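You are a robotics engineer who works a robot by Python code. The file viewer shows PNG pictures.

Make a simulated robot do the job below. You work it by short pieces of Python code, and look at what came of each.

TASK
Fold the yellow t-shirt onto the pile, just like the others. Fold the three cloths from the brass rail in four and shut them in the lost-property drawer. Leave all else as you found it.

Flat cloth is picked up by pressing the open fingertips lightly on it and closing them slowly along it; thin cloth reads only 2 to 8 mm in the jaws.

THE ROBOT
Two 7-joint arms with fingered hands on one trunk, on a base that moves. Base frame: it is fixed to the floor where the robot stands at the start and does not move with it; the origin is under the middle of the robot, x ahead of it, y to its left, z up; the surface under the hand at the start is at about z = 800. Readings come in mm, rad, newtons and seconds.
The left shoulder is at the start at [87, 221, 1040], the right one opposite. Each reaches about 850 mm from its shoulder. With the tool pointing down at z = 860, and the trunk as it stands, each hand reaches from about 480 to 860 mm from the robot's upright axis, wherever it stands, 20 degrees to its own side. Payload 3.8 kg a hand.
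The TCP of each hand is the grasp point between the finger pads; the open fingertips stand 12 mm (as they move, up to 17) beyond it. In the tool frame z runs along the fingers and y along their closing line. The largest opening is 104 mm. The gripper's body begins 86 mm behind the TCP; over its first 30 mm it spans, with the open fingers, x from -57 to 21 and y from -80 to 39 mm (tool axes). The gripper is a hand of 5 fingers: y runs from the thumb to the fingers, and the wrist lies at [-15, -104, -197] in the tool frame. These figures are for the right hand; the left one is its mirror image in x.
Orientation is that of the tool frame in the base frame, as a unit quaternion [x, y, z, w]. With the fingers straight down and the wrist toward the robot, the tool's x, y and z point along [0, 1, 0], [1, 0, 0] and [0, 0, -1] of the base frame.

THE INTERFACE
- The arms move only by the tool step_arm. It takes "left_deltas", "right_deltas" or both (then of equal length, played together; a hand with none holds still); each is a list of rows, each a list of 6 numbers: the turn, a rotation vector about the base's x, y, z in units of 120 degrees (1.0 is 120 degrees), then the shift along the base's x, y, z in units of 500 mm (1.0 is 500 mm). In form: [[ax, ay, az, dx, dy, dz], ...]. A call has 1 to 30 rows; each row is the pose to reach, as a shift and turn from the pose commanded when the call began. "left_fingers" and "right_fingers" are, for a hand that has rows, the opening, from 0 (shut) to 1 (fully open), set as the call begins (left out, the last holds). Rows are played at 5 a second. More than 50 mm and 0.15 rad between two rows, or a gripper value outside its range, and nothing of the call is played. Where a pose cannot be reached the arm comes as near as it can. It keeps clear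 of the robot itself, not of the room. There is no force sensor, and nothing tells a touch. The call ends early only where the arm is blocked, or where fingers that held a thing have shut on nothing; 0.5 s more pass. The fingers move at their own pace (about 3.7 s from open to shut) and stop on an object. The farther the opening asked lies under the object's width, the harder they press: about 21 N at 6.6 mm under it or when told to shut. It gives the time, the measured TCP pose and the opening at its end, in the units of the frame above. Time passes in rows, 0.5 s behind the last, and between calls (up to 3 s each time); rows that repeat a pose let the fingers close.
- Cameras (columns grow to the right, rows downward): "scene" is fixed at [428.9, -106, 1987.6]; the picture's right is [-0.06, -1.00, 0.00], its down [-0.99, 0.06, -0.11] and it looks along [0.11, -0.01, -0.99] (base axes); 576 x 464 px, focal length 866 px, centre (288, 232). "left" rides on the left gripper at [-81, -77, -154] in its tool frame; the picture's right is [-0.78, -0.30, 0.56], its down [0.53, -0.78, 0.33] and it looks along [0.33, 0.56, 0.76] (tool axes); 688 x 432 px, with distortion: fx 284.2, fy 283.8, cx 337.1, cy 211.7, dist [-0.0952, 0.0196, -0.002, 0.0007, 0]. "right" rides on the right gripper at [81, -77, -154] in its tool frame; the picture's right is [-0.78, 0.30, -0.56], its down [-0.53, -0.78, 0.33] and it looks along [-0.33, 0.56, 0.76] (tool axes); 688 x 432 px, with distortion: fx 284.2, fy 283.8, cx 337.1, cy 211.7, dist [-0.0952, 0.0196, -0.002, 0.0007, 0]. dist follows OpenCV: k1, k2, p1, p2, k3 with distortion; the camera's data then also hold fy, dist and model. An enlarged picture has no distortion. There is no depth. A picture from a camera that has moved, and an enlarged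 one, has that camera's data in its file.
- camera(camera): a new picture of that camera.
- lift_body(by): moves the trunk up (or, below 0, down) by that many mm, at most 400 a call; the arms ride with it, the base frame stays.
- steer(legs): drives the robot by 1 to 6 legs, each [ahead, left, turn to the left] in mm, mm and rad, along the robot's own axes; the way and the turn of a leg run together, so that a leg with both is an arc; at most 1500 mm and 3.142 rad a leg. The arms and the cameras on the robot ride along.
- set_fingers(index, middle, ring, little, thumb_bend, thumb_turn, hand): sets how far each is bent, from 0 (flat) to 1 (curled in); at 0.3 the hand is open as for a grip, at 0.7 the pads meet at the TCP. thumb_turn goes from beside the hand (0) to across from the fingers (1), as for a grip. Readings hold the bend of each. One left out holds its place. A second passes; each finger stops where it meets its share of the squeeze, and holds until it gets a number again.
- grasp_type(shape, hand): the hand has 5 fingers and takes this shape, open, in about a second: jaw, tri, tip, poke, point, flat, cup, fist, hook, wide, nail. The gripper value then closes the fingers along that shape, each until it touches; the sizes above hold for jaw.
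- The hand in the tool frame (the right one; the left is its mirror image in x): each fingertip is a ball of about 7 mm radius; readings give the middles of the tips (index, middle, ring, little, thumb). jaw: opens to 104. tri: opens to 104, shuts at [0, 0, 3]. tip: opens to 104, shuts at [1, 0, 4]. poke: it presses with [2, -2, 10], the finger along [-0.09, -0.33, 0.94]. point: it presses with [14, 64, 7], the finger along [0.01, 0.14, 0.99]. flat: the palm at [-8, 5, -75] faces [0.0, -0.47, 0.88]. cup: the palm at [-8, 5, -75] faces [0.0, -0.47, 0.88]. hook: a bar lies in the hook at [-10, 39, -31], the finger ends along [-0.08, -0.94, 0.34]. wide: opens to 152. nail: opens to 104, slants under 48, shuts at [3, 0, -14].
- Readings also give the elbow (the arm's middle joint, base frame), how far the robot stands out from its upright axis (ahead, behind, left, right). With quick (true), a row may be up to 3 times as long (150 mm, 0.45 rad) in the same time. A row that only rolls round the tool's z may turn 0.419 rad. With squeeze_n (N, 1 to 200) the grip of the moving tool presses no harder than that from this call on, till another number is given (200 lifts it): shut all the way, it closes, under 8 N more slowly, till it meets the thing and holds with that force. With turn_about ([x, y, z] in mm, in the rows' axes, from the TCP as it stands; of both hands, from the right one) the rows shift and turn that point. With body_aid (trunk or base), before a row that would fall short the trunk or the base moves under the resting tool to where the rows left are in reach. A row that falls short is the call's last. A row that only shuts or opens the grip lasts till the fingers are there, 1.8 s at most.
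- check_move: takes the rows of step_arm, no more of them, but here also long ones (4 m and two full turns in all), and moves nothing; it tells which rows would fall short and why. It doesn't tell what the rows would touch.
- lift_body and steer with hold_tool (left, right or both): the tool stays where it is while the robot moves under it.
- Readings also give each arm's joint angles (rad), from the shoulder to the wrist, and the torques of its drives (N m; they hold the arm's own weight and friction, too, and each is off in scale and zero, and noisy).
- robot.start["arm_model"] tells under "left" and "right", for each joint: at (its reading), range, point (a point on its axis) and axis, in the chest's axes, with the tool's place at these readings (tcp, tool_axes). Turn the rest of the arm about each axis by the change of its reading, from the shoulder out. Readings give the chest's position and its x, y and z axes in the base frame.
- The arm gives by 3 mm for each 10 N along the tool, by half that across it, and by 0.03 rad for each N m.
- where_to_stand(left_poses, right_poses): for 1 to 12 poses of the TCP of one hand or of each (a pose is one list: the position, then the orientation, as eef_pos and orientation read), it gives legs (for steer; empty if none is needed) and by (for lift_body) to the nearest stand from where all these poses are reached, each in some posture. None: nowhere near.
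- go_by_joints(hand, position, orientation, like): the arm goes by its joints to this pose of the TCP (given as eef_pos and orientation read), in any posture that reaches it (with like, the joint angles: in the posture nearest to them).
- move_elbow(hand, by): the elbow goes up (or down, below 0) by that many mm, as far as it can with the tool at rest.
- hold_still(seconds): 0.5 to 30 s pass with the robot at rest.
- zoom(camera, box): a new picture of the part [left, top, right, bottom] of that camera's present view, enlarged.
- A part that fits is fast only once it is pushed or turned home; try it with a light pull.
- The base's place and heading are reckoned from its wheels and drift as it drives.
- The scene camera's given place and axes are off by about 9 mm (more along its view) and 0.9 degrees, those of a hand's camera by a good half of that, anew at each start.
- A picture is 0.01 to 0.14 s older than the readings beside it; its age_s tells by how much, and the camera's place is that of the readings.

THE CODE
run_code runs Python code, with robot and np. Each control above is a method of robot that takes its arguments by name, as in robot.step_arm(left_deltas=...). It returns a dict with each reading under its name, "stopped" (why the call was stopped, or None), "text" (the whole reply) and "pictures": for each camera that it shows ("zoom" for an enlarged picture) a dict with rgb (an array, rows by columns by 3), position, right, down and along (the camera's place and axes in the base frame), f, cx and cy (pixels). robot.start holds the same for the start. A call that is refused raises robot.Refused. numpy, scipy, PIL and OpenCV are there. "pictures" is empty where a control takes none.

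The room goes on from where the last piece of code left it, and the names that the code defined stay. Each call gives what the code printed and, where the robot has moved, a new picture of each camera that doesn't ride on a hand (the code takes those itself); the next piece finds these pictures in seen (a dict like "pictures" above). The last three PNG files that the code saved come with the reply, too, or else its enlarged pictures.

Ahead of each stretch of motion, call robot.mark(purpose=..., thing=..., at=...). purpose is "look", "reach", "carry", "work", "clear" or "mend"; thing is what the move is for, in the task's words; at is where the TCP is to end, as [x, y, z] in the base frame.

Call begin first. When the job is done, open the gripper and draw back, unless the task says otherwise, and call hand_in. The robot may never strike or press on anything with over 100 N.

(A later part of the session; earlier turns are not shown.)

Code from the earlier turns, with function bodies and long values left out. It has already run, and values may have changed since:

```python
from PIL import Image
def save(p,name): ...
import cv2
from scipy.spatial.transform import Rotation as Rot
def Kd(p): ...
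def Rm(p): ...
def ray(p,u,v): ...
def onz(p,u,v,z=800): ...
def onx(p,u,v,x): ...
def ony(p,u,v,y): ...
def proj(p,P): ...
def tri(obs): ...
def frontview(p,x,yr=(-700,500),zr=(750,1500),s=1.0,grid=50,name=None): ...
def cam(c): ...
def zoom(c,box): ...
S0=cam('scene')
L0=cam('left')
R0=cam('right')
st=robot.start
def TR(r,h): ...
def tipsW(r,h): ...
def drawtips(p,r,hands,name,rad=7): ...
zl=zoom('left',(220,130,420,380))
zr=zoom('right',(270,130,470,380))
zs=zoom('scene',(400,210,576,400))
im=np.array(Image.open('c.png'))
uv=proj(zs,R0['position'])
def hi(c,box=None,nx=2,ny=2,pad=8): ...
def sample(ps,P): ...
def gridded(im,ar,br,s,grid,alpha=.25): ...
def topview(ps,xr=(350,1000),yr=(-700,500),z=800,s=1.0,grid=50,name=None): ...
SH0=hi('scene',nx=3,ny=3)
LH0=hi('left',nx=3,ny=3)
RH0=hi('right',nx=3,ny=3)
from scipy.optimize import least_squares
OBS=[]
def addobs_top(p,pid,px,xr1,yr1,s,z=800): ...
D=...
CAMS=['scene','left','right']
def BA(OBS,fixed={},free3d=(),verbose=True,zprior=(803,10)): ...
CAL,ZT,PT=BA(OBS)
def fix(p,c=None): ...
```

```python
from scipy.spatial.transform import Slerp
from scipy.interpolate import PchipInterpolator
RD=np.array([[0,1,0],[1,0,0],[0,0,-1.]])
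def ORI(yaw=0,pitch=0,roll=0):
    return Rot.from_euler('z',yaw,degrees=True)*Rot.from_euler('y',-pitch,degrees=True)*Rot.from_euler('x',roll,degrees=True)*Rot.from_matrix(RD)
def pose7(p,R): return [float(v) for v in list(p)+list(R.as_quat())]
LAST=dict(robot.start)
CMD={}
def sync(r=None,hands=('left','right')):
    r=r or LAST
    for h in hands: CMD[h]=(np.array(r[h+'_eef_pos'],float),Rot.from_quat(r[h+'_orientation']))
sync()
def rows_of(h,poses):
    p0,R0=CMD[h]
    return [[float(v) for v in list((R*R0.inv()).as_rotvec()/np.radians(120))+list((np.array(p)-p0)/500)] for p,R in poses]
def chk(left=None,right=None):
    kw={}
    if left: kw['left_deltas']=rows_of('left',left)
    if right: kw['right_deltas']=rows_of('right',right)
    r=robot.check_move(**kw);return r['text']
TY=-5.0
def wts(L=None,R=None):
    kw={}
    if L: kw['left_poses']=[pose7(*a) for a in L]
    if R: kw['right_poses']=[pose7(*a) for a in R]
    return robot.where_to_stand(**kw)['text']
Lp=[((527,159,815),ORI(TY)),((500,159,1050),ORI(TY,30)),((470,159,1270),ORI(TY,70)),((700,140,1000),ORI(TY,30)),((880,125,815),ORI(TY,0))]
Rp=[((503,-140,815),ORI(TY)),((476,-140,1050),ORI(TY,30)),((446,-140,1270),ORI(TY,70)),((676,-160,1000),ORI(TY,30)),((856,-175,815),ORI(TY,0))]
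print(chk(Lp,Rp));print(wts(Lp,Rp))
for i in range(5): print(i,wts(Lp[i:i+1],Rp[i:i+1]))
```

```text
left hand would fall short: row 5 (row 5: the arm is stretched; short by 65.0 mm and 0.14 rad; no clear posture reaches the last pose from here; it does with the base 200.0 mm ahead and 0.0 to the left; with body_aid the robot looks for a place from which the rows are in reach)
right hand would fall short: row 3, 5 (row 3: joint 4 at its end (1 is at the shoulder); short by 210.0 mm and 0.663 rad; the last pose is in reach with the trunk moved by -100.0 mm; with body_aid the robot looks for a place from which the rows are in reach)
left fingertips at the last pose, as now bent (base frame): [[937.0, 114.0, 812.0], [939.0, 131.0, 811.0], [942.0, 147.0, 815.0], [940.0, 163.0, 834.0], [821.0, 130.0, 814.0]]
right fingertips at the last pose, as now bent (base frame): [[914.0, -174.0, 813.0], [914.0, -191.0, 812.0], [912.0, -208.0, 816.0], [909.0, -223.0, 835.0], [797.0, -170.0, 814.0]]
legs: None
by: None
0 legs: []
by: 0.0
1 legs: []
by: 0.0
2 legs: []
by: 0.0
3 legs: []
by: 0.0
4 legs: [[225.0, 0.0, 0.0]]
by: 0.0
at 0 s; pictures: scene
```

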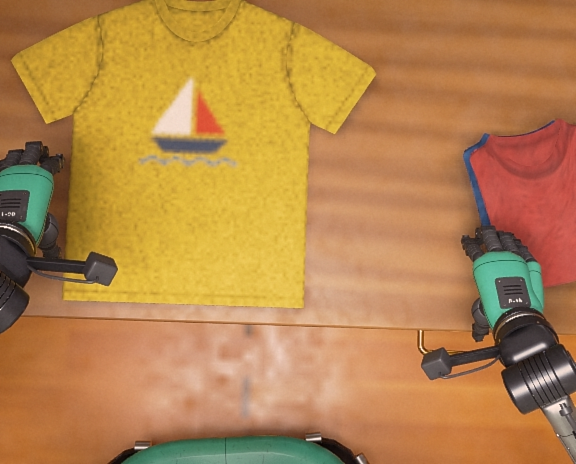

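```python
AM=robot.start['arm_model']
def rotm(a,t):
    K=np.array([[0,-a[2],a[1]],[a[2],0,-a[0]],[-a[1],a[0],0]]);return np.eye(3)+np.sin(t)*K+(1-np.cos(t))*K@K
MOD={}
for h in AM:
    m=AM[h];ax=np.array(m['axis']);ax/=np.linalg.norm(ax,axis=1)[:,None]
    MOD[h]=(np.array(m['at']),np.array(m['range']),np.array(m['point']),ax,np.array(m['tcp']),Rot.from_matrix(np.array(m['tool_axes']).T).as_matrix())
def chest(r=None):
    r=r or LAST
    return np.array(r['chest position'],float),np.array(r['chest axes'],float).T
def FK(h,q,ch):
    at,rg,pt,ax,tcp,TA=MOD[h];R=ch[1].copy();t=ch[0].copy();P=[];A=[]
    for i in range(7):
        P.append(R@pt[i]+t);A.append(R@ax[i])
        Ri=rotm(ax[i],q[i]-at[i]);t=t+R@(pt[i]-Ri@pt[i]);R=R@Ri
    return R@tcp+t,R@TA,np.array(P),np.array(A)
for h in MOD:
    p,R,P,A=FK(h,st[h+'_joint angles'],chest());print(p,st[h+'_eef_pos'],P.round(0),R.round(2))
def IK(h,p,R,q0,ch,it=60,marg=.03):
    rg=MOD[h][1];q=np.array(q0,float);Rt=R.as_matrix();p=np.array(p,float)
    for k in range(it):
        pp,RR,P,A=FK(h,q,ch)
        e=np.r_[(p-pp)/300,Rot.from_matrix(Rt@RR.T).as_rotvec()]
        if np.linalg.norm(e)<1e-3: break
        J=np.vstack([np.cross(A,pp-P).T/300,A.T])
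        w=np.ones(7)
        for _ in range(3):
            Jw=J*w;dq=w*(Jw.T@np.linalg.solve(Jw@Jw.T+1e-3*np.eye(6),e))
            bad=((q+dq>rg[:,1]-marg)&(dq>0)|(q+dq<rg[:,0]+marg)&(dq<0))&(w>.5)
            if not bad.any(): break
            w[bad]=.05
        n=np.abs(dq).max()
        if n>.3:dq*=.3/n
        q=np.clip(q+dq,rg[:,0]+marg,rg[:,1]-marg)
    return q,np.linalg.norm(e[:3])*300,np.linalg.norm(e[3:])
ch=chest()
for pitch in (0,15,30):
  for y in (-300,-150,0,150):
    s=''
    for x in range(350,951,50):
        q,e,a=IK('right',(x,y,815),ORI(0,pitch),st['right_joint angles'],ch)
        s+=' %3d'%x if e<2 and a<.02 else '   .'
    print(pitch,y,s)
```

```text
[ 582.01224661  139.73115787 1018.17723158] [582.2, 139.6, 1017.4] [[  87.  152. 1040.]
 [  87.  221. 1040.]
 [ 152.  280. 1041.]
 [ 321.  397. 1056.]
 [ 388.  330. 1109.]
 [ 477.  154. 1215.]
 [ 510.  155. 1171.]] [[-0.01  1.    0.  ]
 [ 1.    0.01 -0.  ]
 [-0.    0.   -1.  ]]
[ 474.67463016 -356.68076747  924.76627664] [475.2, -356.9, 924.4] [[  87. -152. 1040.]
 [  87. -221. 1040.]
 [  85. -306. 1019.]
 [ 107. -508.  981.]
 [ 202. -482. 1027.]
 [ 372. -373. 1123.]
 [ 404. -372. 1079.]] [[-0.01  1.   -0.01]
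 [ 1.    0.01  0.  ]
 [ 0.   -0.01 -1.  ]]
0 -300    .   . 450 500 550 600 650 700 750   .   .   .   .
0 -150    .   . 450 500 550 600 650 700   .   .   .   .   .
0 0  350   . 450   . 550   .   .   . 750   .   .   .   .
0 150    . 400 450   .   .   .   .   .   .   .   .   .   .
15 -300    .   .   . 500 550 600 650 700 750 800   .   .   .
15 -150    .   .   . 500 550 600 650 700 750 800   .   .   .
15 0    . 400 450 500   . 600 650 700 750 800   .   .   .
15 150  350 400 450 500 550 600 650 700   .   .   .   .   .
30 -300    .   .   . 500 550 600 650 700 750 800   .   .   .
30 -150    .   .   .   . 550 600 650 700 750 800 850   .   .
30 0    . 400 450 500   . 600 650 700 750 800 850   .   .
30 150  350 400 450 500 550 600 650 700 750   .   .   .   .
at 0 s; pictures: none, as the robot has not moved
```

```python
from scipy.interpolate import CubicSpline
LOG=[]
def plan(wp,v=30,w=.11,ease=True,n=None,lin=False):
    """wp: {hand:[(p,R),...]} same number of waypoints; returns dense poses"""
    hs=list(wp);full={h:[CMD[h]]+[(np.array(p,float),R) for p,R in wp[h]] for h in hs}
    m=len(full[hs[0]])
    seg=[max(max(np.linalg.norm(full[h][i+1][0]-full[h][i][0])/v,(full[h][i+1][1]*full[h][i][1].inv()).magnitude()/w) for h in hs) for i in range(m-1)]
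    T=np.r_[0,np.cumsum(np.maximum(seg,1e-3))]
    N=n or max(1,int(np.ceil(T[-1]+(1.5 if ease and T[-1]>2 else 0))))
    while True:
        if ease and N>=4:
            sp=np.ones(N);sp[0]=sp[-1]=.45;sp[1]=sp[-2]=.85
        else: sp=np.ones(N)
        ts=np.minimum(np.cumsum(sp)/sp.sum()*T[-1],T[-1])
        out={};ok=True
        for h in hs:
            P=np.array([a[0] for a in full[h]])
            ps=np.stack([np.interp(ts,T,P[:,k]) for k in range(3)],1) if (lin or m==2) else PchipInterpolator(T,P)(ts)
            Rs=Slerp(T,Rot.concatenate([a[1] for a in full[h]]))(ts)
            out[h]=[(ps[i],Rs[i]) for i in range(N)]
            al=[CMD[h]]+out[h]
            for i in range(N):
                if np.linalg.norm(al[i+1][0]-al[i][0])>49 or (al[i+1][1]*al[i][1].inv()).magnitude()>.147: ok=False
        if ok: return out
        N+=1
def brief(r,hs=('left','right')):
    s='t=%.1f'%r['time_s']+(' STOP:'+str(r['stopped']) if r.get('stopped') else '')
    for h in hs:
        p=np.array(r[h+'_eef_pos']);R=Rot.from_quat(r[h+'_orientation'])
        s+='\n %s %s err %s rot %.3f w %.1f'%(h,p,(p-CMD[h][0]).round(1),(R*CMD[h][1].inv()).magnitude(),r[h+'_gripper_width'])
    print(s)
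def play(d,lf=None,rf=None,quiet=False,**kw):
    global LAST
    hs=list(d);N=len(d[hs[0]]);k=int(np.ceil(N/30));cuts=np.linspace(0,N,k+1).astype(int)
    for c in range(k):
        a={}
        for h in hs: a[h+'_deltas']=rows_of(h,d[h][cuts[c]:cuts[c+1]])
        if c==0:
            if lf is not None: a['left_fingers']=lf
            if rf is not None: a['right_fingers']=rf
        r=robot.step_arm(**a,**kw);LAST=r;LOG.append(r['text'])
        for h in hs: CMD[h]=d[h][cuts[c+1]-1]
        far=any(np.linalg.norm(np.array(r[h+'_eef_pos'])-CMD[h][0])>15 for h in hs)
        if r.get('stopped') or far:
            print(r['text'][:700]);break
    if not quiet: brief(r,hs)
    return r
def go(L=None,R=None,lf=None,rf=None,v=30,w=.11,n=None,lin=False,ease=True,check=True,quiet=False,**kw):
    wp={}
    if L: wp['left']=L
    if R: wp['right']=R
    d=plan(wp,v,w,ease,n,lin)
    if check:
        t=chkd(d)
        if 'fall short' in t and 'no row' not in t.lower():
            print('NOT MOVED:',t);raise RuntimeError('unreachable')
    return play(d,lf,rf,quiet,**kw)
def chkd(d):
    N=len(next(iter(d.values())));idx=np.unique(np.round(np.linspace(0,N-1,min(N,30))).astype(int))
    t=chk(**{h:[d[h][i] for i in idx] for h in d})
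    return '\n'.join(l for l in t.split('\n') if 'fingertips' not in l and 'pictures' not in l)
def test(L=None,R=None,**k):
    wp={}
    if L: wp['left']=L
    if R: wp['right']=R
    d=plan(wp,**k);print(len(next(iter(d.values()))),'rows:',chkd(d))
H=np.array([482.6,12.3,0]);TY=-4.7
ua=np.array([np.cos(np.radians(TY)),np.sin(np.radians(TY)),0]);ub=np.array([-ua[1],ua[0],0]);uz=np.array([0,0,1.])
def SP(u,v,z): return H+u*ua+v*ub+z*uz
for pit,ub_ in ((30,-50),(45,-50),(20,-50),(30,-70)):
    seq=[(36,815,0),(25,950,5),(0,1150,pit*.7),(ub_,1260,pit),(ub_,1120,pit*.7),(100,1000,15),(300,880,20)]
    print(pit,ub_);test([(SP(u,150,z),ORI(TY,p)) for u,z,p in seq],[(SP(u,-150,z),ORI(TY,p)) for u,z,p in seq],v=48)
```

```text
30 -50
41 rows: every row is in reach
45 -50
41 rows: every row is in reach
20 -50
41 rows: every row is in reach
30 -70
42 rows: every row is in reach
at 0 s; pictures: scene
```

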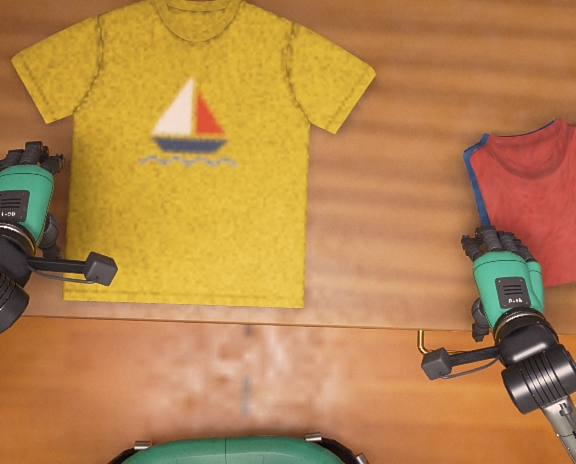

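```python
robot.mark(purpose='reach',thing='yellow t-shirt',at=[float(v) for v in SP(36,-150,816)])
r=go(L=[(SP(50,146,900),ORI(TY)),(SP(36,150,840),ORI(TY))],R=[(SP(32,-200,890),ORI(TY)),(SP(36,-150,840),ORI(TY))],lf=.45,rf=.45)
print(r['text'])
def pics(c):
    p=cam(c);p['cam']=c;return p
L1=pics('left');R1=pics('right');st1=r
LH1=hi('left',nx=2,ny=2);RH1=hi('right',nx=2,ny=2)
drawtips(L1,r,['left'],'a.png');drawtips(R1,r,['right'],'b.png')
```

```text
t=2.5
 left [530.1 158.4 840.2] err [-0.7 -0.4  0.2] rot 0.005 w 46.2
 right [ 506.5 -139.5  840.3] err [0.3 0.6 0.3] rot 0.006 w 45.5
time_s: 2.5
left_eef_pos: [530.1, 158.4, 840.2]
left_orientation: [0.734, 0.679, 0.001, 0.0]
left_gripper_width: 46.2
left_shape: jaw
left_bend: [0.52, 0.52, 0.52, 0.52, 0.52, 1.0]
left_fingertips: [[-5.5, 30.6, 4.0], [11.0, 29.1, 3.9], [27.0, 30.1, -1.0], [43.2, 32.6, -11.7], [0.6, -30.8, 2.9]]
left_joint angles: [1.484, 1.028, -1.194, 2.175, 0.902, -1.386, 1.031]
left_joint torques: [9.58, 1.15, 9.49, 1.15, -0.57, 0.4, 0.1]
left_elbow: [253.9, 457.1, 989.9]
right_eef_pos: [506.5, -139.5, 840.3]
right_orientation: [0.735, 0.678, -0.003, 0.001]
right_gripper_width: 45.5
right_shape: jaw
right_bend: [0.52, 0.52, 0.52, 0.52, 0.53, 1.0]
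right_fingertips: [[6.0, 29.5, 4.4], [-11.1, 31.1, 4.4], [-26.4, 31.1, -0.1], [-43.2, 33.6, -11.7], [-0.5, -30.7, 3.6]]
right_joint angles: [-0.529, 2.382, 0.757, 2.244, 1.143, -1.012, 1.646]
right_joint torques: [12.97, 0.39, 5.98, -1.92, -0.73, 0.15, 0.04]
right_elbow: [264.0, -406.9, 1182.9]
left joints allow a turn about the tool's z of: [3.665, -2.094]
right joints allow a turn about the tool's z of: [1.047, -2.793]
trunk travel left (down, up): [-132.0, 325.0]
robot x, y, heading: [2.6, -3.6, -0.002]
stands out: [600.0, 320.0, 530.0, 480.0]
chest position: [48.5, 0.3, 1052.0]
chest axes: [[0.9628, -0.0001, -0.2704], [0.0, 1.0, -0.0003], [0.2704, 0.0003, 0.9628]]
at 2 s; pictures: scene, a.png, b.png
```

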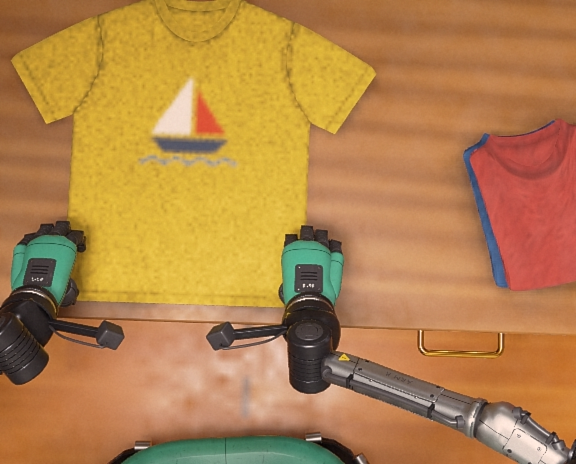

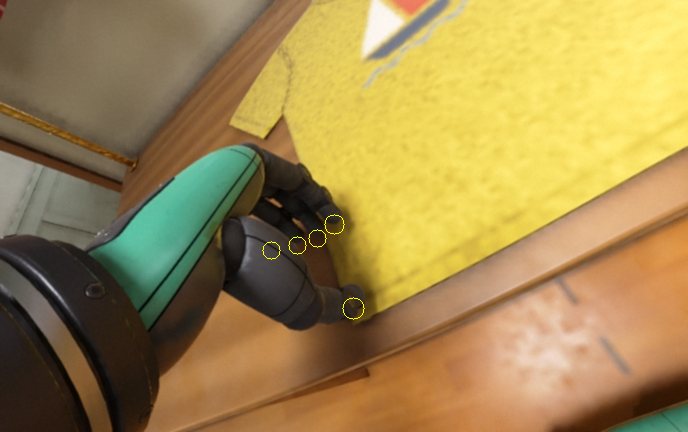

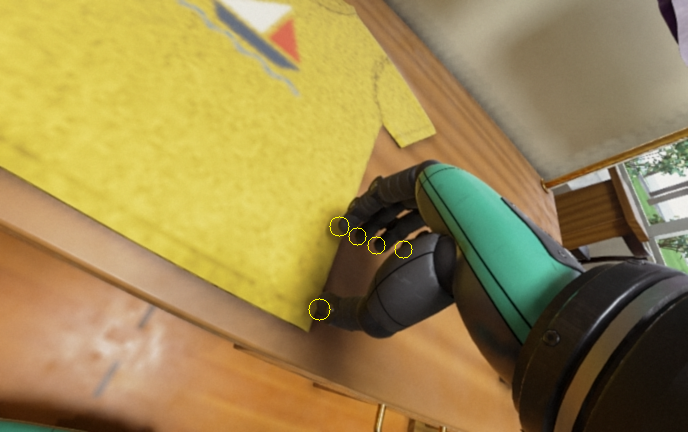

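```python
SH1=hi('scene',nx=3,ny=3)
topview(LH1,xr=(380,1000),yr=(-320,300),s=1.6,name='a.png');topview(RH1,xr=(380,1000),yr=(-320,300),s=1.6,name='b.png')
topview(fix(SH1),xr=(360,760),yr=(-640,-240),z=825,s=2.4,name='c.png')
```

```text
at 2 s; pictures: a.png, b.png, c.png
```

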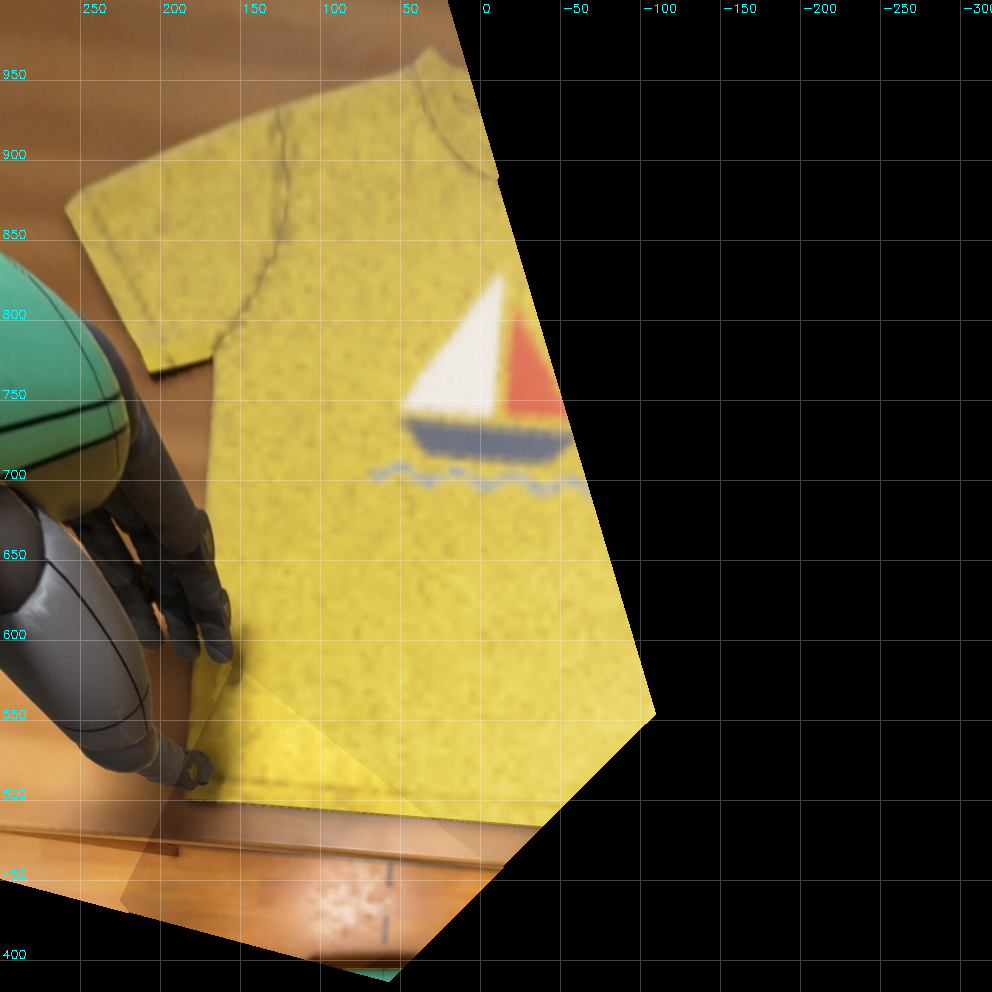

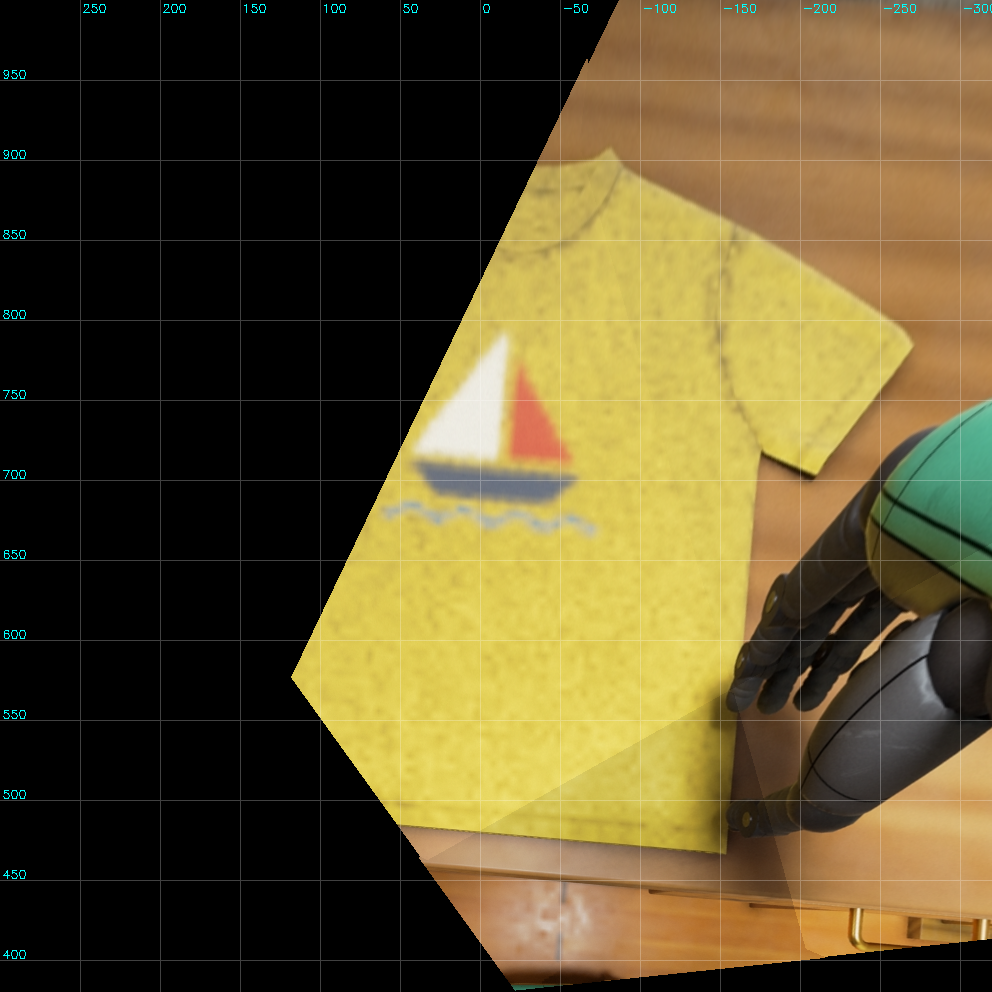

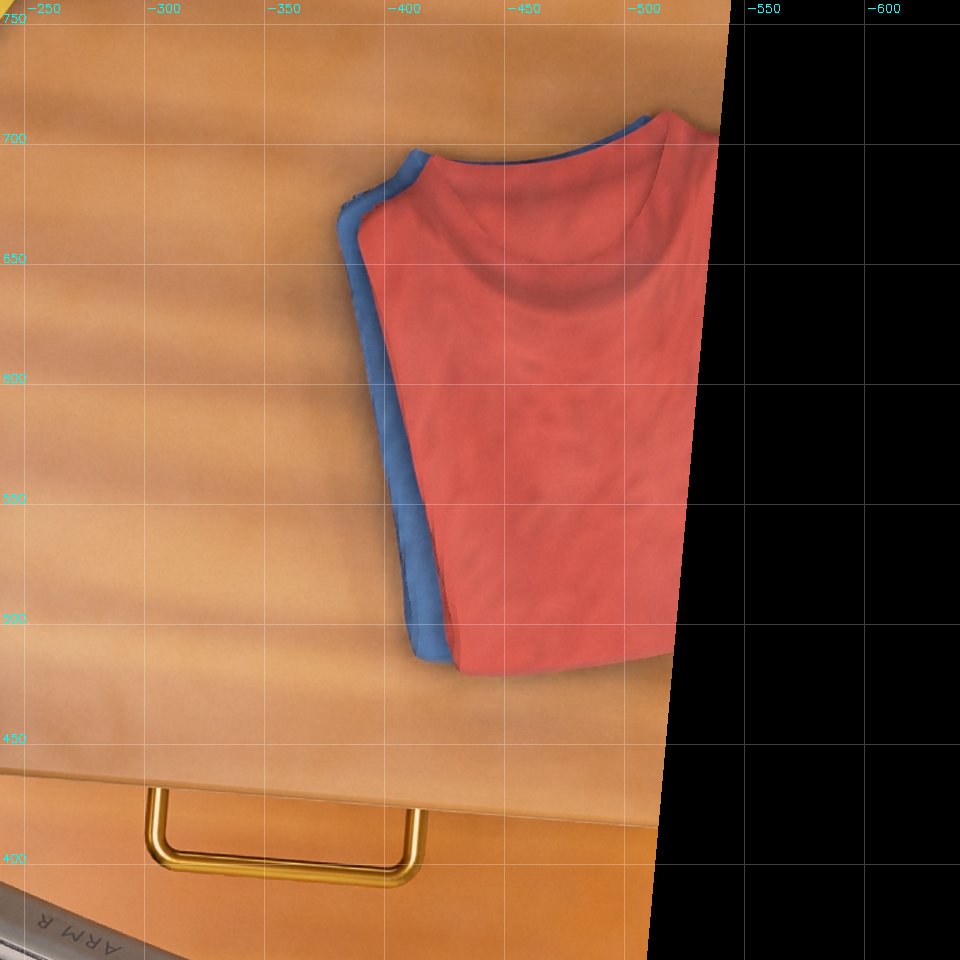

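```python
for k,px in {'apL':(216,352),'slbL':(151,374),'seamL':(278,108),'sail':(501,273),'hemL':(187,800),'colL':(430,47),'sltL':(65,208)}.items(): addobs_top(L1,k,px,1000,300,1.6)
for k,px in {'apR':(762,450),'slbR':(816,474),'sltR':(913,345),'seamR':(738,223),'sail':(504,332),'wave':(593,531),'hemR':(726,853),'colR':(610,148)}.items(): addobs_top(R1,k,px,1000,300,1.6)
addobs_top(L0,'colL',(427,78),1000,300,1.6);addobs_top(L0,'colR',(606,92),1000,300,1.6);addobs_top(S0,'sltL',(61,279),1000,300,1.6)
def BA(OBS,free3d=(),zprior=(803,10),verbose=True):
    ids=sorted({o[4] for o in OBS});pk=sorted({tuple(o[1]) for o in OBS if o[0]!='scene'})
    X0=[]
    for i in ids:
        oo=[o for o in OBS if o[4]==i]
        if i in free3d:
            A=np.zeros((3,3));b=np.zeros(3)
            for o in oo:
                r=o[2].T@o[3];M=np.eye(3)-np.outer(r,r);A+=M;b+=M@o[1]
            X0+=list(np.linalg.solve(A,b))
        else:
            o=oo[0];r=o[2].T@o[3];X0+=list(o[1]+r*(803-o[1][2])/r[2])
    n=19+6*len(pk);x0=np.r_[np.zeros(18),803,np.zeros(6*len(pk)),X0]
    def res(x):
        out=[]
        for ci,c in enumerate(CAMS):
            sp,sr=(6,.01) if c=='scene' else (3.,.006)
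            out+=list(x[ci*6:ci*6+3]/sp)+list(x[ci*6+3:ci*6+6]/sr)
        out.append((x[18]-zprior[0])/zprior[1])
        E=x[19:n].reshape(-1,6);out+=list((E/np.array([2,2,2,.004,.004,.004])).ravel())
        Ps=x[n:].reshape(-1,3)
        for i,P in zip(ids,Ps):
            if i not in free3d: out.append((P[2]-x[18])/1.0)
        for c,pos,R,d,pid in OBS:
            ci=CAMS.index(c);P=Ps[ids.index(pid)];e=x[ci*6:ci*6+6]+(E[pk.index(tuple(pos))] if c!='scene' else 0)
            v=R@(P-pos)-e[:3];v=v-np.cross(e[3:],v)
            out+=list(np.cross(v,d)/1.0)
        return np.array(out)
    s=least_squares(res,x0,x_scale='jac');x=s.x
    sd=np.sqrt(np.diag(np.linalg.inv(s.jac.T@s.jac)))
    if verbose:
        print('cost',s.cost,len(OBS),'z',x[18],'+-',sd[18])
        for ci,c in enumerate(CAMS): print(c,x[ci*6:ci*6+3].round(1),np.degrees(x[ci*6+3:ci*6+6]).round(2))
        print(x[19:n].reshape(-1,6).round(3))
    return {c:x[ci*6:ci*6+6] for ci,c in enumerate(CAMS)},x[18],dict(zip(ids,x[n:].reshape(-1,3)))
CAL,ZT,PT=BA(OBS)
for k,v in PT.items(): print(k,v.round(1))
drawtips(fix(L1),st1,['left'],'a.png');drawtips(fix(R1),st1,['right'],'b.png')
```

```text
cost 15.494232079067192 46 z 804.7839141680626 +- 3.178971547314283
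scene [ 5.6 -2.9 -3.4] [ 0.65  0.76 -0.72]
left [4.1 1.5 3.3] [-0.08  0.39  0.2 ]
right [ 0.2 -2.8 -4.2] [ 0.2   0.15 -0.  ]
[[-7.990e-01  2.100e-02 -3.860e-01 -2.000e-03 -0.000e+00  1.000e-03]
 [ 8.710e-01 -1.248e+00 -1.466e+00  3.000e-03  1.000e-03 -1.000e-03]
 [ 4.320e-01  6.260e-01  1.470e-01  1.000e-03  2.000e-03  1.000e-03]
 [ 1.405e+00  2.900e-02  1.306e+00 -1.000e-03  1.000e-03  0.000e+00]]
apL [754.3 156.  805. ]
apR [ 728.1 -175.2  804.2]
col [852.  -21.5 804.9]
colL [930.6  29.6 804.7]
colR [922.  -78.  804.7]
hemL [495.4 175.4 804.7]
hemR [ 469.1 -152.6  804.3]
sail [799.8 -10.8 805.2]
seamL [897.1 118.  804.3]
seamR [ 874.2 -160.1  804.5]
slbL [742.3 193.6 804.9]
slbR [ 710.2 -208.7  805.1]
sltL [835.8 241.7 805.2]
sltR [ 794.  -270.9  804.9]
wave [673.2 -66.7 805.2]
at 2 s; pictures: a.png, b.png
```

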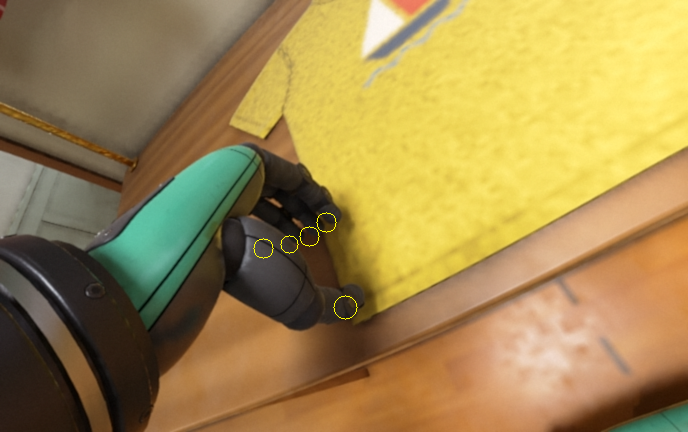

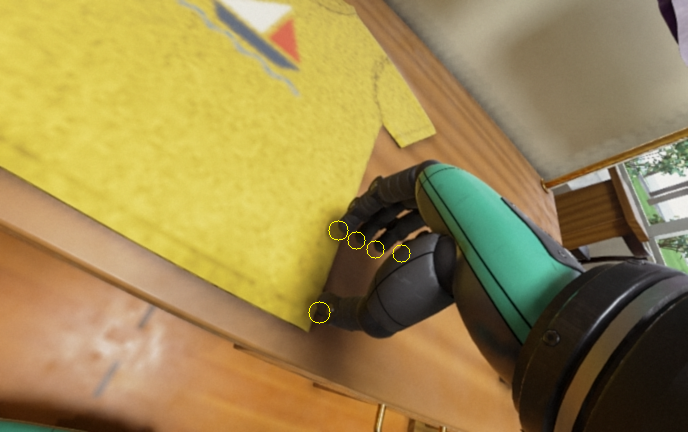

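```python
def force(r,r0,h):
    q=r[h+'_joint angles'];pp,RR,P,A=FK(h,q,chest(r))
    J=np.cross(A,pp-P)/1000
    dt=np.array(r[h+'_joint torques'])-np.array(r0[h+'_joint torques'])
    return -np.linalg.lstsq(J,dt,rcond=None)[0]
H=np.array([482.2,11.4,0]);TY=-4.6
ua=np.array([np.cos(np.radians(TY)),np.sin(np.radians(TY)),0]);ub=np.array([-ua[1],ua[0],0])
rs=[]
for z in (821,815,812):
    r=go(L=[(SP(39,148,z),ORI(TY))],R=[(SP(39,-148,z),ORI(TY))],v=10,check=False);rs.append(r)
    for h in('left','right'): print(h,force(r,rs[0],h).round(1),r[h+'_joint torques'],r[h+'_bend'],[t[2] for t in r[h+'_fingertips']])
save(zoom('left',(260,170,420,350)),'a.png');save(zoom('right',(260,170,420,350)),'b.png')
```

```text
t=3.4
 left [532.9 156.1 822. ] err [-0.   0.3  1. ] rot 0.003 w 46.2
 right [ 509.5 -139.8  821.1] err [ 0.3 -0.5  0.1] rot 0.004 w 45.5
left [-0. -0. -0.] [9.48, 1.16, 8.8, 1.7, -0.63, 0.46, 0.06] [0.52, 0.52, 0.52, 0.52, 0.52, 1.0] [4.0, 3.9, -1.0, -11.7, 2.9]
right [-0. -0. -0.] [12.8, 0.42, 6.69, -1.66, -0.74, 0.16, 0.07] [0.52, 0.52, 0.52, 0.52, 0.53, 1.0] [4.4, 4.4, -0.1, -11.7, 3.6]
t=4.1
 left [533.4 155.9 817.3] err [0.5 0.1 2.3] rot 0.007 w 46.2
 right [ 508.8 -139.4  815.6] err [-0.4 -0.1  0.6] rot 0.004 w 45.5
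left [-0.  -0.   4.1] [7.81, 1.33, 6.95, 1.33, -0.22, 0.28, 0.07] [0.52, 0.53, 0.52, 0.52, 0.52, 1.0] [4.0, 3.9, -1.0, -11.7, 2.9]
right [-1.5 -0.8  2. ] [12.33, 1.01, 6.4, -1.91, -0.72, 0.0, 0.05] [0.52, 0.52, 0.52, 0.52, 0.53, 1.0] [4.4, 4.4, -0.1, -11.7, 3.6]
t=4.8
 left [533.1 155.7 816.7] err [ 0.2 -0.1  4.7] rot 0.010 w 47.5
 right [ 508.5 -139.6  812.3] err [-0.7 -0.3  0.3] rot 0.004 w 45.5
left [-0.7  2.1  7.8] [6.83, 0.1, 5.19, 1.26, 0.35, 0.02, -0.04] [0.52, 0.52, 0.52, 0.52, 0.51, 1.0] [2.7, 3.9, -1.0, -11.7, 2.9]
right [-0.1 -0.5 -0.1] [12.93, 0.85, 6.9, -1.71, -0.63, 0.05, 0.04] [0.52, 0.52, 0.52, 0.52, 0.53, 1.0] [4.4, 4.4, -0.1, -11.7, 3.6]
at 5 s; pictures: scene, a.png, b.png
```

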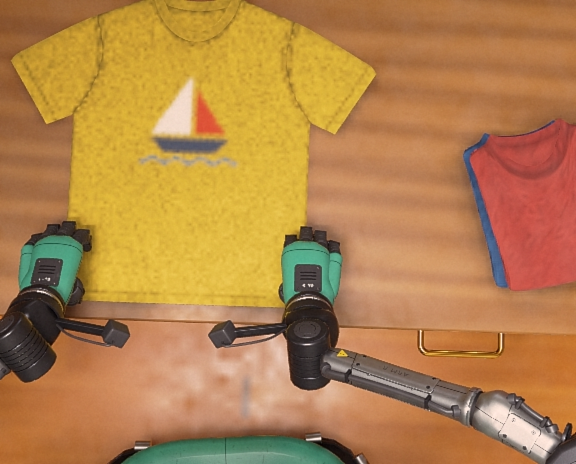

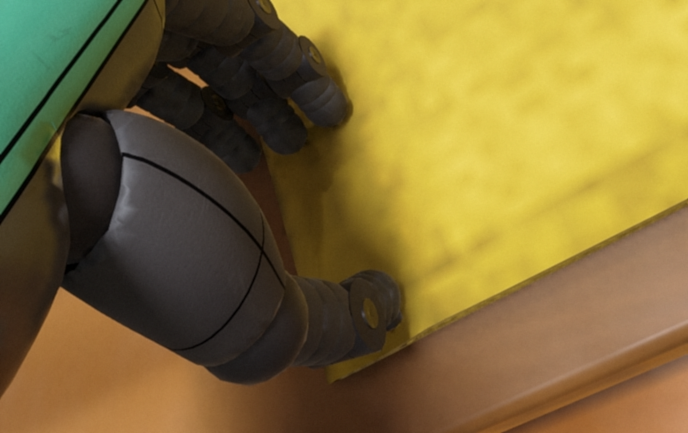

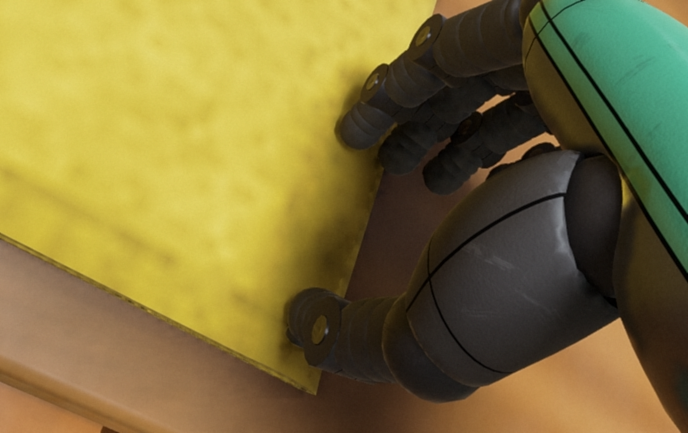

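```python
print(CMD['left'][0],CMD['right'][0],LAST['time_s'])
robot.mark(purpose='reach',thing='yellow t-shirt',at=[float(v) for v in SP(39,-147,807)])
r=go(L=[(SP(39,148,813),ORI(TY))],R=[(SP(39,-147,808),ORI(TY))],v=10,check=False);rs.append(r)
for h in('left','right'): print(h,force(r,rs[0],h).round(1),r[h+'_joint torques'],r[h+'_bend'],[t[2] for t in r[h+'_fingertips']])
```

```text
[532.94381706 155.79551596 812.        ] [ 509.20493546 -139.25103206  812.        ] 4.8
t=5.5
 left [533.3 155.2 817.2] err [ 0.4 -0.6  4.2] rot 0.008 w 45.8
 right [ 508.7 -138.5  810.2] err [-0.6 -0.2  2.2] rot 0.004 w 45.8
left [ 0.4 -0.3  7.9] [6.01, 1.53, 5.29, 1.15, 0.03, -0.01, 0.04] [0.52, 0.52, 0.52, 0.52, 0.54, 1.0] [3.9, 3.9, -1.0, -11.7, 3.1]
right [-1.8 -1.8  5.2] [11.01, 1.26, 5.76, -1.51, -0.33, 0.27, -0.04] [0.52, 0.52, 0.52, 0.52, 0.53, 1.0] [4.4, 4.4, -0.1, -11.7, 3.0]
at 6 s; pictures: scene
```

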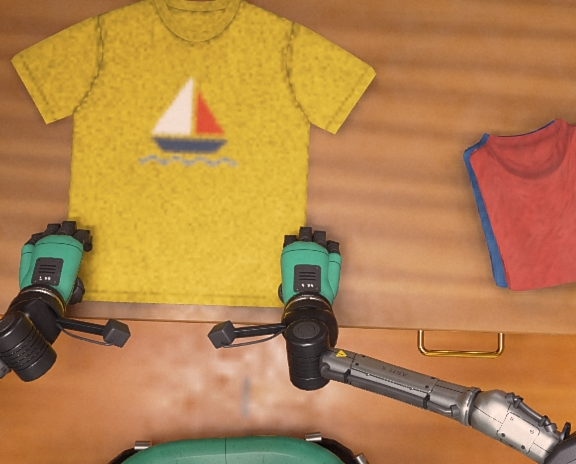

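```python
def hold(hs,n): return {h:[CMD[h]]*n for h in hs}
robot.mark(purpose='reach',thing='yellow t-shirt',at=[float(v) for v in CMD['right'][0]])
r=play(hold(['left','right'],2),lf=0,rf=0)
for h in('left','right'): print(h,force(r,rs[0],h).round(1),r[h+'_bend'],r[h+'_fingertips'])
def handz(box=(240,150,440,360)):
    a=zoom('left',box)['rgb'];b=zoom('right',box)['rgb']
    return np.hstack([a,b])
Image.fromarray(handz()).save('a.png')
```

```text
t=8.3
 left [532.4 155.2 817.9] err [-0.5 -0.6  4.9] rot 0.005 w 0.0
 right [ 508.4 -137.7  810.6] err [-0.9  0.6  2.6] rot 0.000 w 0.0
left [-0.3  0.   7. ] [0.68, 0.7, 0.72, 0.72, 0.7, 1.0] [[-8.0, 3.3, 3.8], [10.0, 4.2, 5.2], [26.9, -0.1, 1.1], [41.7, 1.0, -12.5], [-0.6, -9.2, 4.2]]
right [-1.3 -0.4  4.6] [0.7, 0.71, 0.72, 0.72, 0.7, 1.0] [[7.7, 3.2, 3.7], [-12.1, 0.7, 3.9], [-27.7, 0.2, 0.7], [-43.4, 1.7, -12.4], [-0.7, -10.5, 3.1]]
at 8 s; pictures: scene, a.png
```

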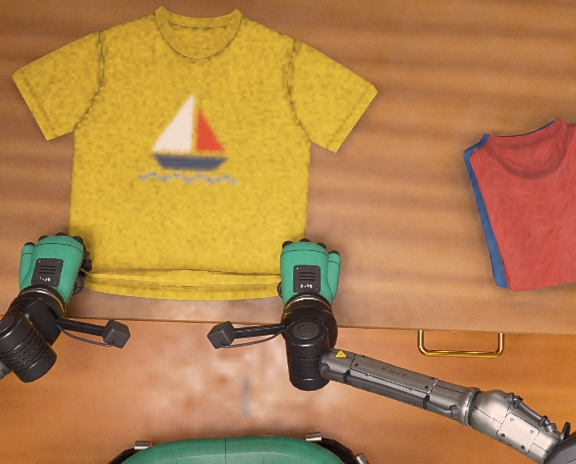

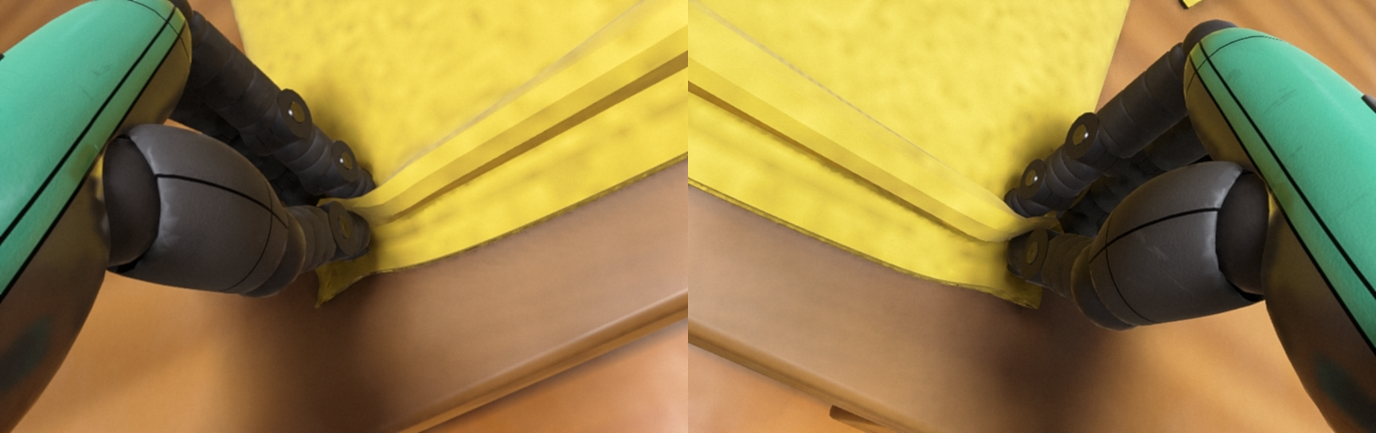

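```python
print(LAST['time_s'])
robot.mark(purpose='work',thing='yellow t-shirt',at=[float(v) for v in SP(-50,-147,1260)])
r=go(L=[(SP(39,148,850),ORI(TY)),(SP(28,148,970),ORI(TY,8))],R=[(SP(39,-147,844),ORI(TY)),(SP(28,-147,964),ORI(TY,8))],v=25)
for h in('left','right'): print(h,r[h+'_bend'],r[h+'_fingertips'])
Image.fromarray(np.hstack([cam('left')['rgb'],cam('right')['rgb']])).save('a.png')
```

```text
8.3
t=10.4
 left [521.1 156.6 970.2] err [-0.9 -0.1  0.2] rot 0.005 w 0.0
 right [ 498.1 -137.6  963.6] err [-0.2 -0.2 -0.4] rot 0.005 w 0.0
left [0.69, 0.7, 0.72, 0.72, 0.7, 1.0] [[-8.8, 2.2, 3.7], [11.4, 4.8, 4.5], [26.9, -0.1, 1.1], [41.7, 1.0, -12.5], [1.5, -7.8, 3.9]]
right [0.7, 0.71, 0.72, 0.72, 0.7, 1.0] [[7.7, 3.2, 3.7], [-12.1, 0.7, 3.9], [-27.7, 0.2, 0.7], [-43.4, 1.7, -12.4], [-0.7, -10.5, 3.1]]
at 10 s; pictures: scene, a.png
```

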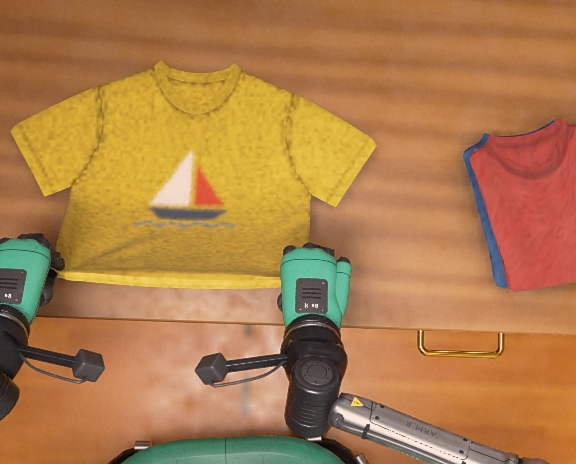

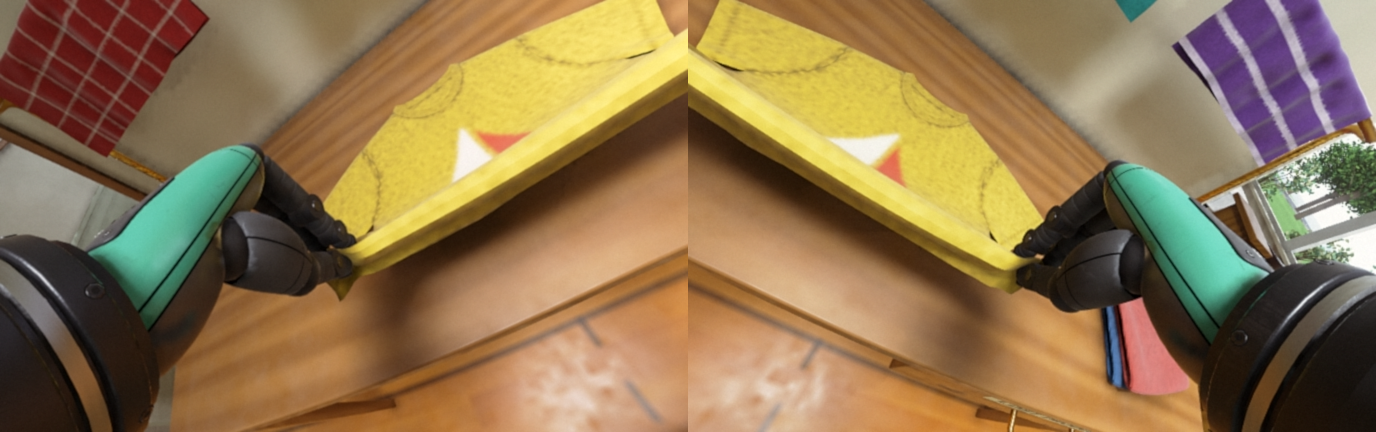

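```python
L2=pics('left');R2=pics('right');LH2=hi('left');RH2=hi('right')
r=go(L=[(SP(5,148,1120),ORI(TY,22)),(SP(-25,148,1215),ORI(TY,33)),(SP(-55,148,1230),ORI(TY,35))],R=[(SP(5,-147,1114),ORI(TY,22)),(SP(-25,-147,1209),ORI(TY,33)),(SP(-55,-147,1224),ORI(TY,35))],v=25)
L3=pics('left');R3=pics('right');LH3=hi('left');RH3=hi('right')
save(L3,'a.png');save(R3,'b.png')
print(r['left_joint angles'],r['right_joint angles'],r['chest position'])
```

```text
t=14.4
 left [ 438.   162.9 1230.5] err [-1.2 -0.4  0.5] rot 0.007 w 0.0
 right [ 414.9 -130.6 1224.8] err [-0.7  0.1  0.8] rot 0.004 w 0.0
[2.157, 0.932, -0.731, 2.213, 1.204, -1.806, 0.974] [0.138, 2.236, 1.278, 2.232, 1.55, -1.457, 1.339] [48.8, 0.1, 1051.7]
at 15 s; pictures: scene, a.png, b.png
```

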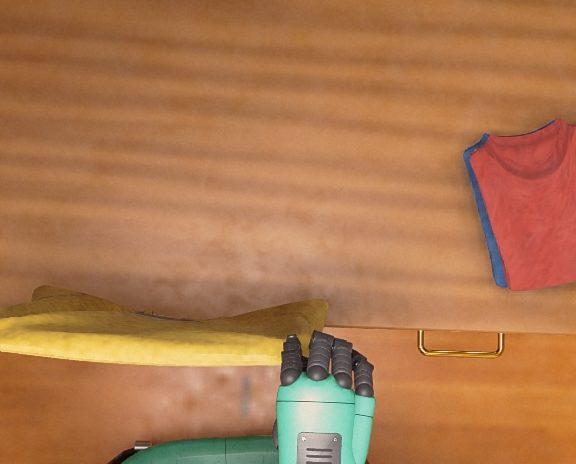

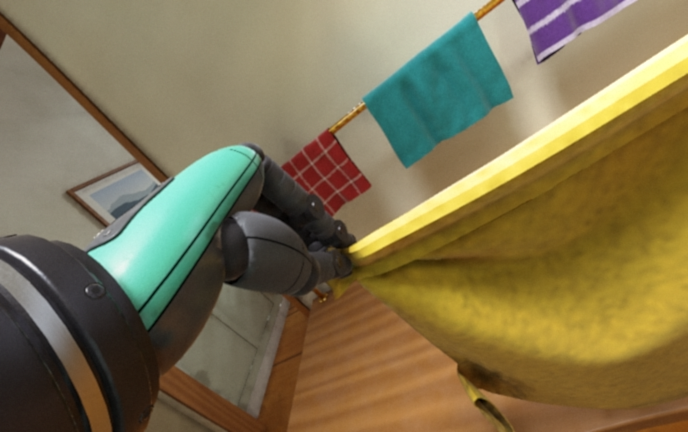

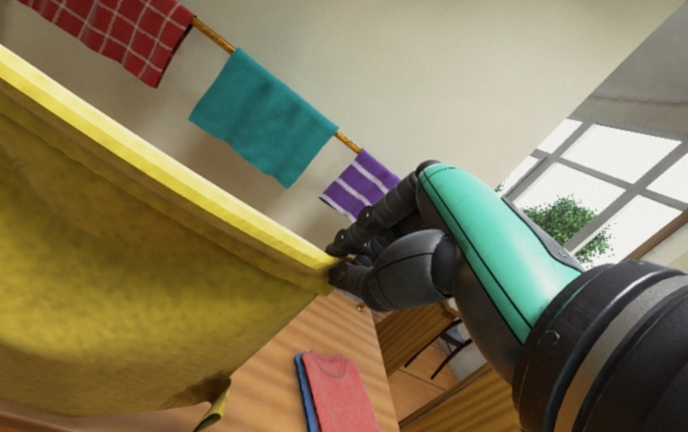

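```python
print(LAST['time_s'])
ZL3=zoom('left',(260,0,640,230));ZL3['cam']='left';ZR3=zoom('right',(100,0,460,230));ZR3['cam']='right'
save(ZL3,'a.png');save(ZR3,'b.png')
Image.fromarray(np.hstack([zoom('left',(400,300,688,432))['rgb'],zoom('right',(100,300,400,432))['rgb']])).save('c.png')
```

```text
14.4
at 17 s; pictures: a.png, b.png, c.png
```

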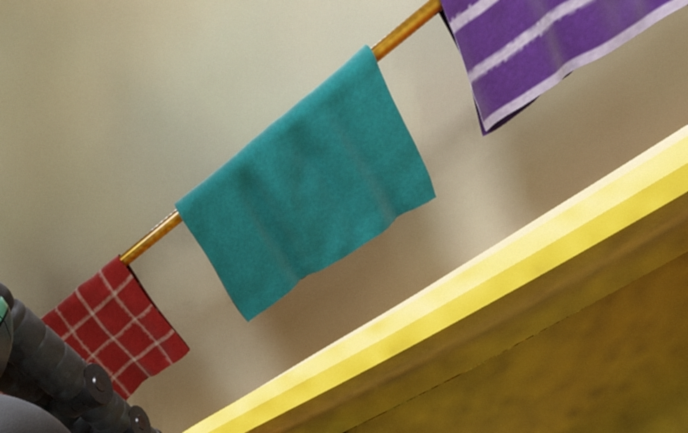

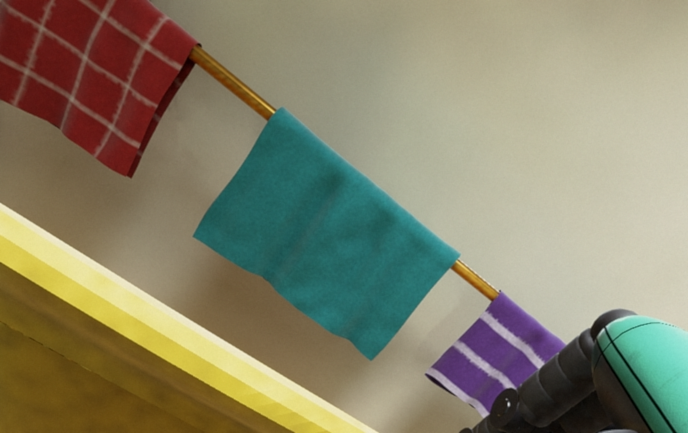

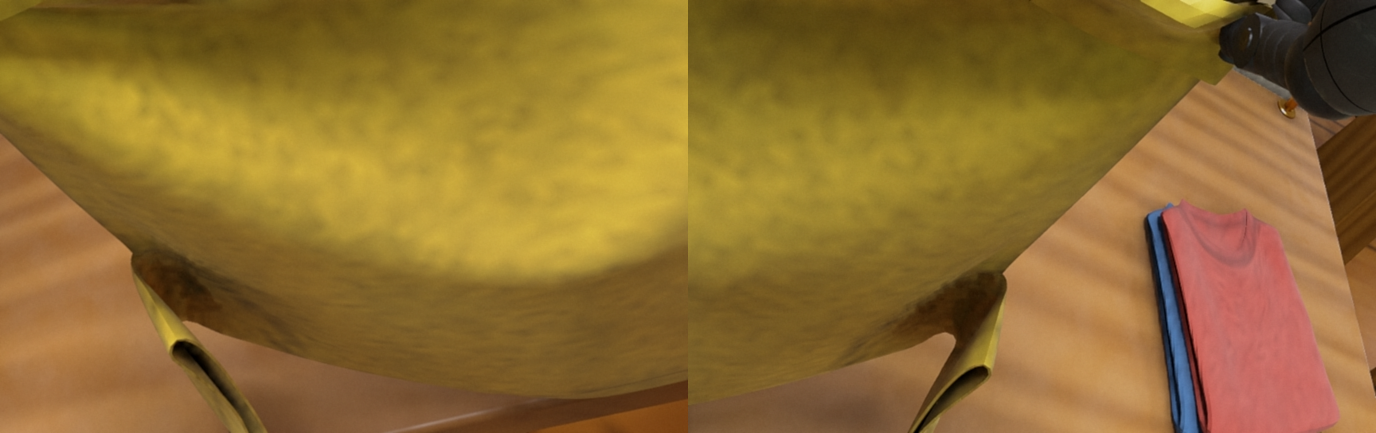

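```python
a=fix(ZL3);b=fix(ZR3)
for k,(u,v) in {'teal BL':((248,321),(194,237)),'teal BR':((435,197),(372,360)),'teal railL':((179,216),(274,116)),'teal railR':((375,55),(455,264)),'red railR':((123,259),(194,52)),'red BR':((189,349),(130,177)),'purp railL':((438,3),(497,296)),'purp BL':((487,130),(432,368))}.items():
    X,e=tri([(a,*u),(b,*v)]);print(k,X.round(0),np.round(e,1))
def frontview(ps,x0,yr=(-700,600),zr=(950,1350),s=1.0,grid=50,name=None,slope=.0927):
    zs=np.arange(zr[1],zr[0],-1/s);ys=np.arange(yr[1],yr[0],-1/s)
    Y,Z=np.meshgrid(ys,zs)
    im=sample(ps,np.stack([x0+slope*Y,Y,Z],-1))
    if grid: im=gridded(im,zr,yr,s,grid)
    if name: Image.fromarray(im).save(name)
    return im
ZP=zoom('right',(250,320,420,432));ZP['cam']='right'
topview(fix(ZP),xr=(420,780),yr=(-680,-320),z=830,s=2.4,name='b.png')
```

```text
teal BL [ 957.   77. 1061.] [1.8 1.8]
teal BR [ 933. -200. 1057.] [0.9 0.9]
teal railL [ 972.   69. 1242.] [1.1 1.1]
teal railR [ 929. -208. 1243.] [1.6 1.6]
red railR [ 966.  166. 1245.] [3.1 3.1]
red BR [ 993.  176. 1069.] [1.5 1.5]
purp railL [ 934. -287. 1243.] [0.6 0.6]
purp BL [ 934. -281. 1093.] [3.9 3.9]
at 17 s; pictures: b.png
```

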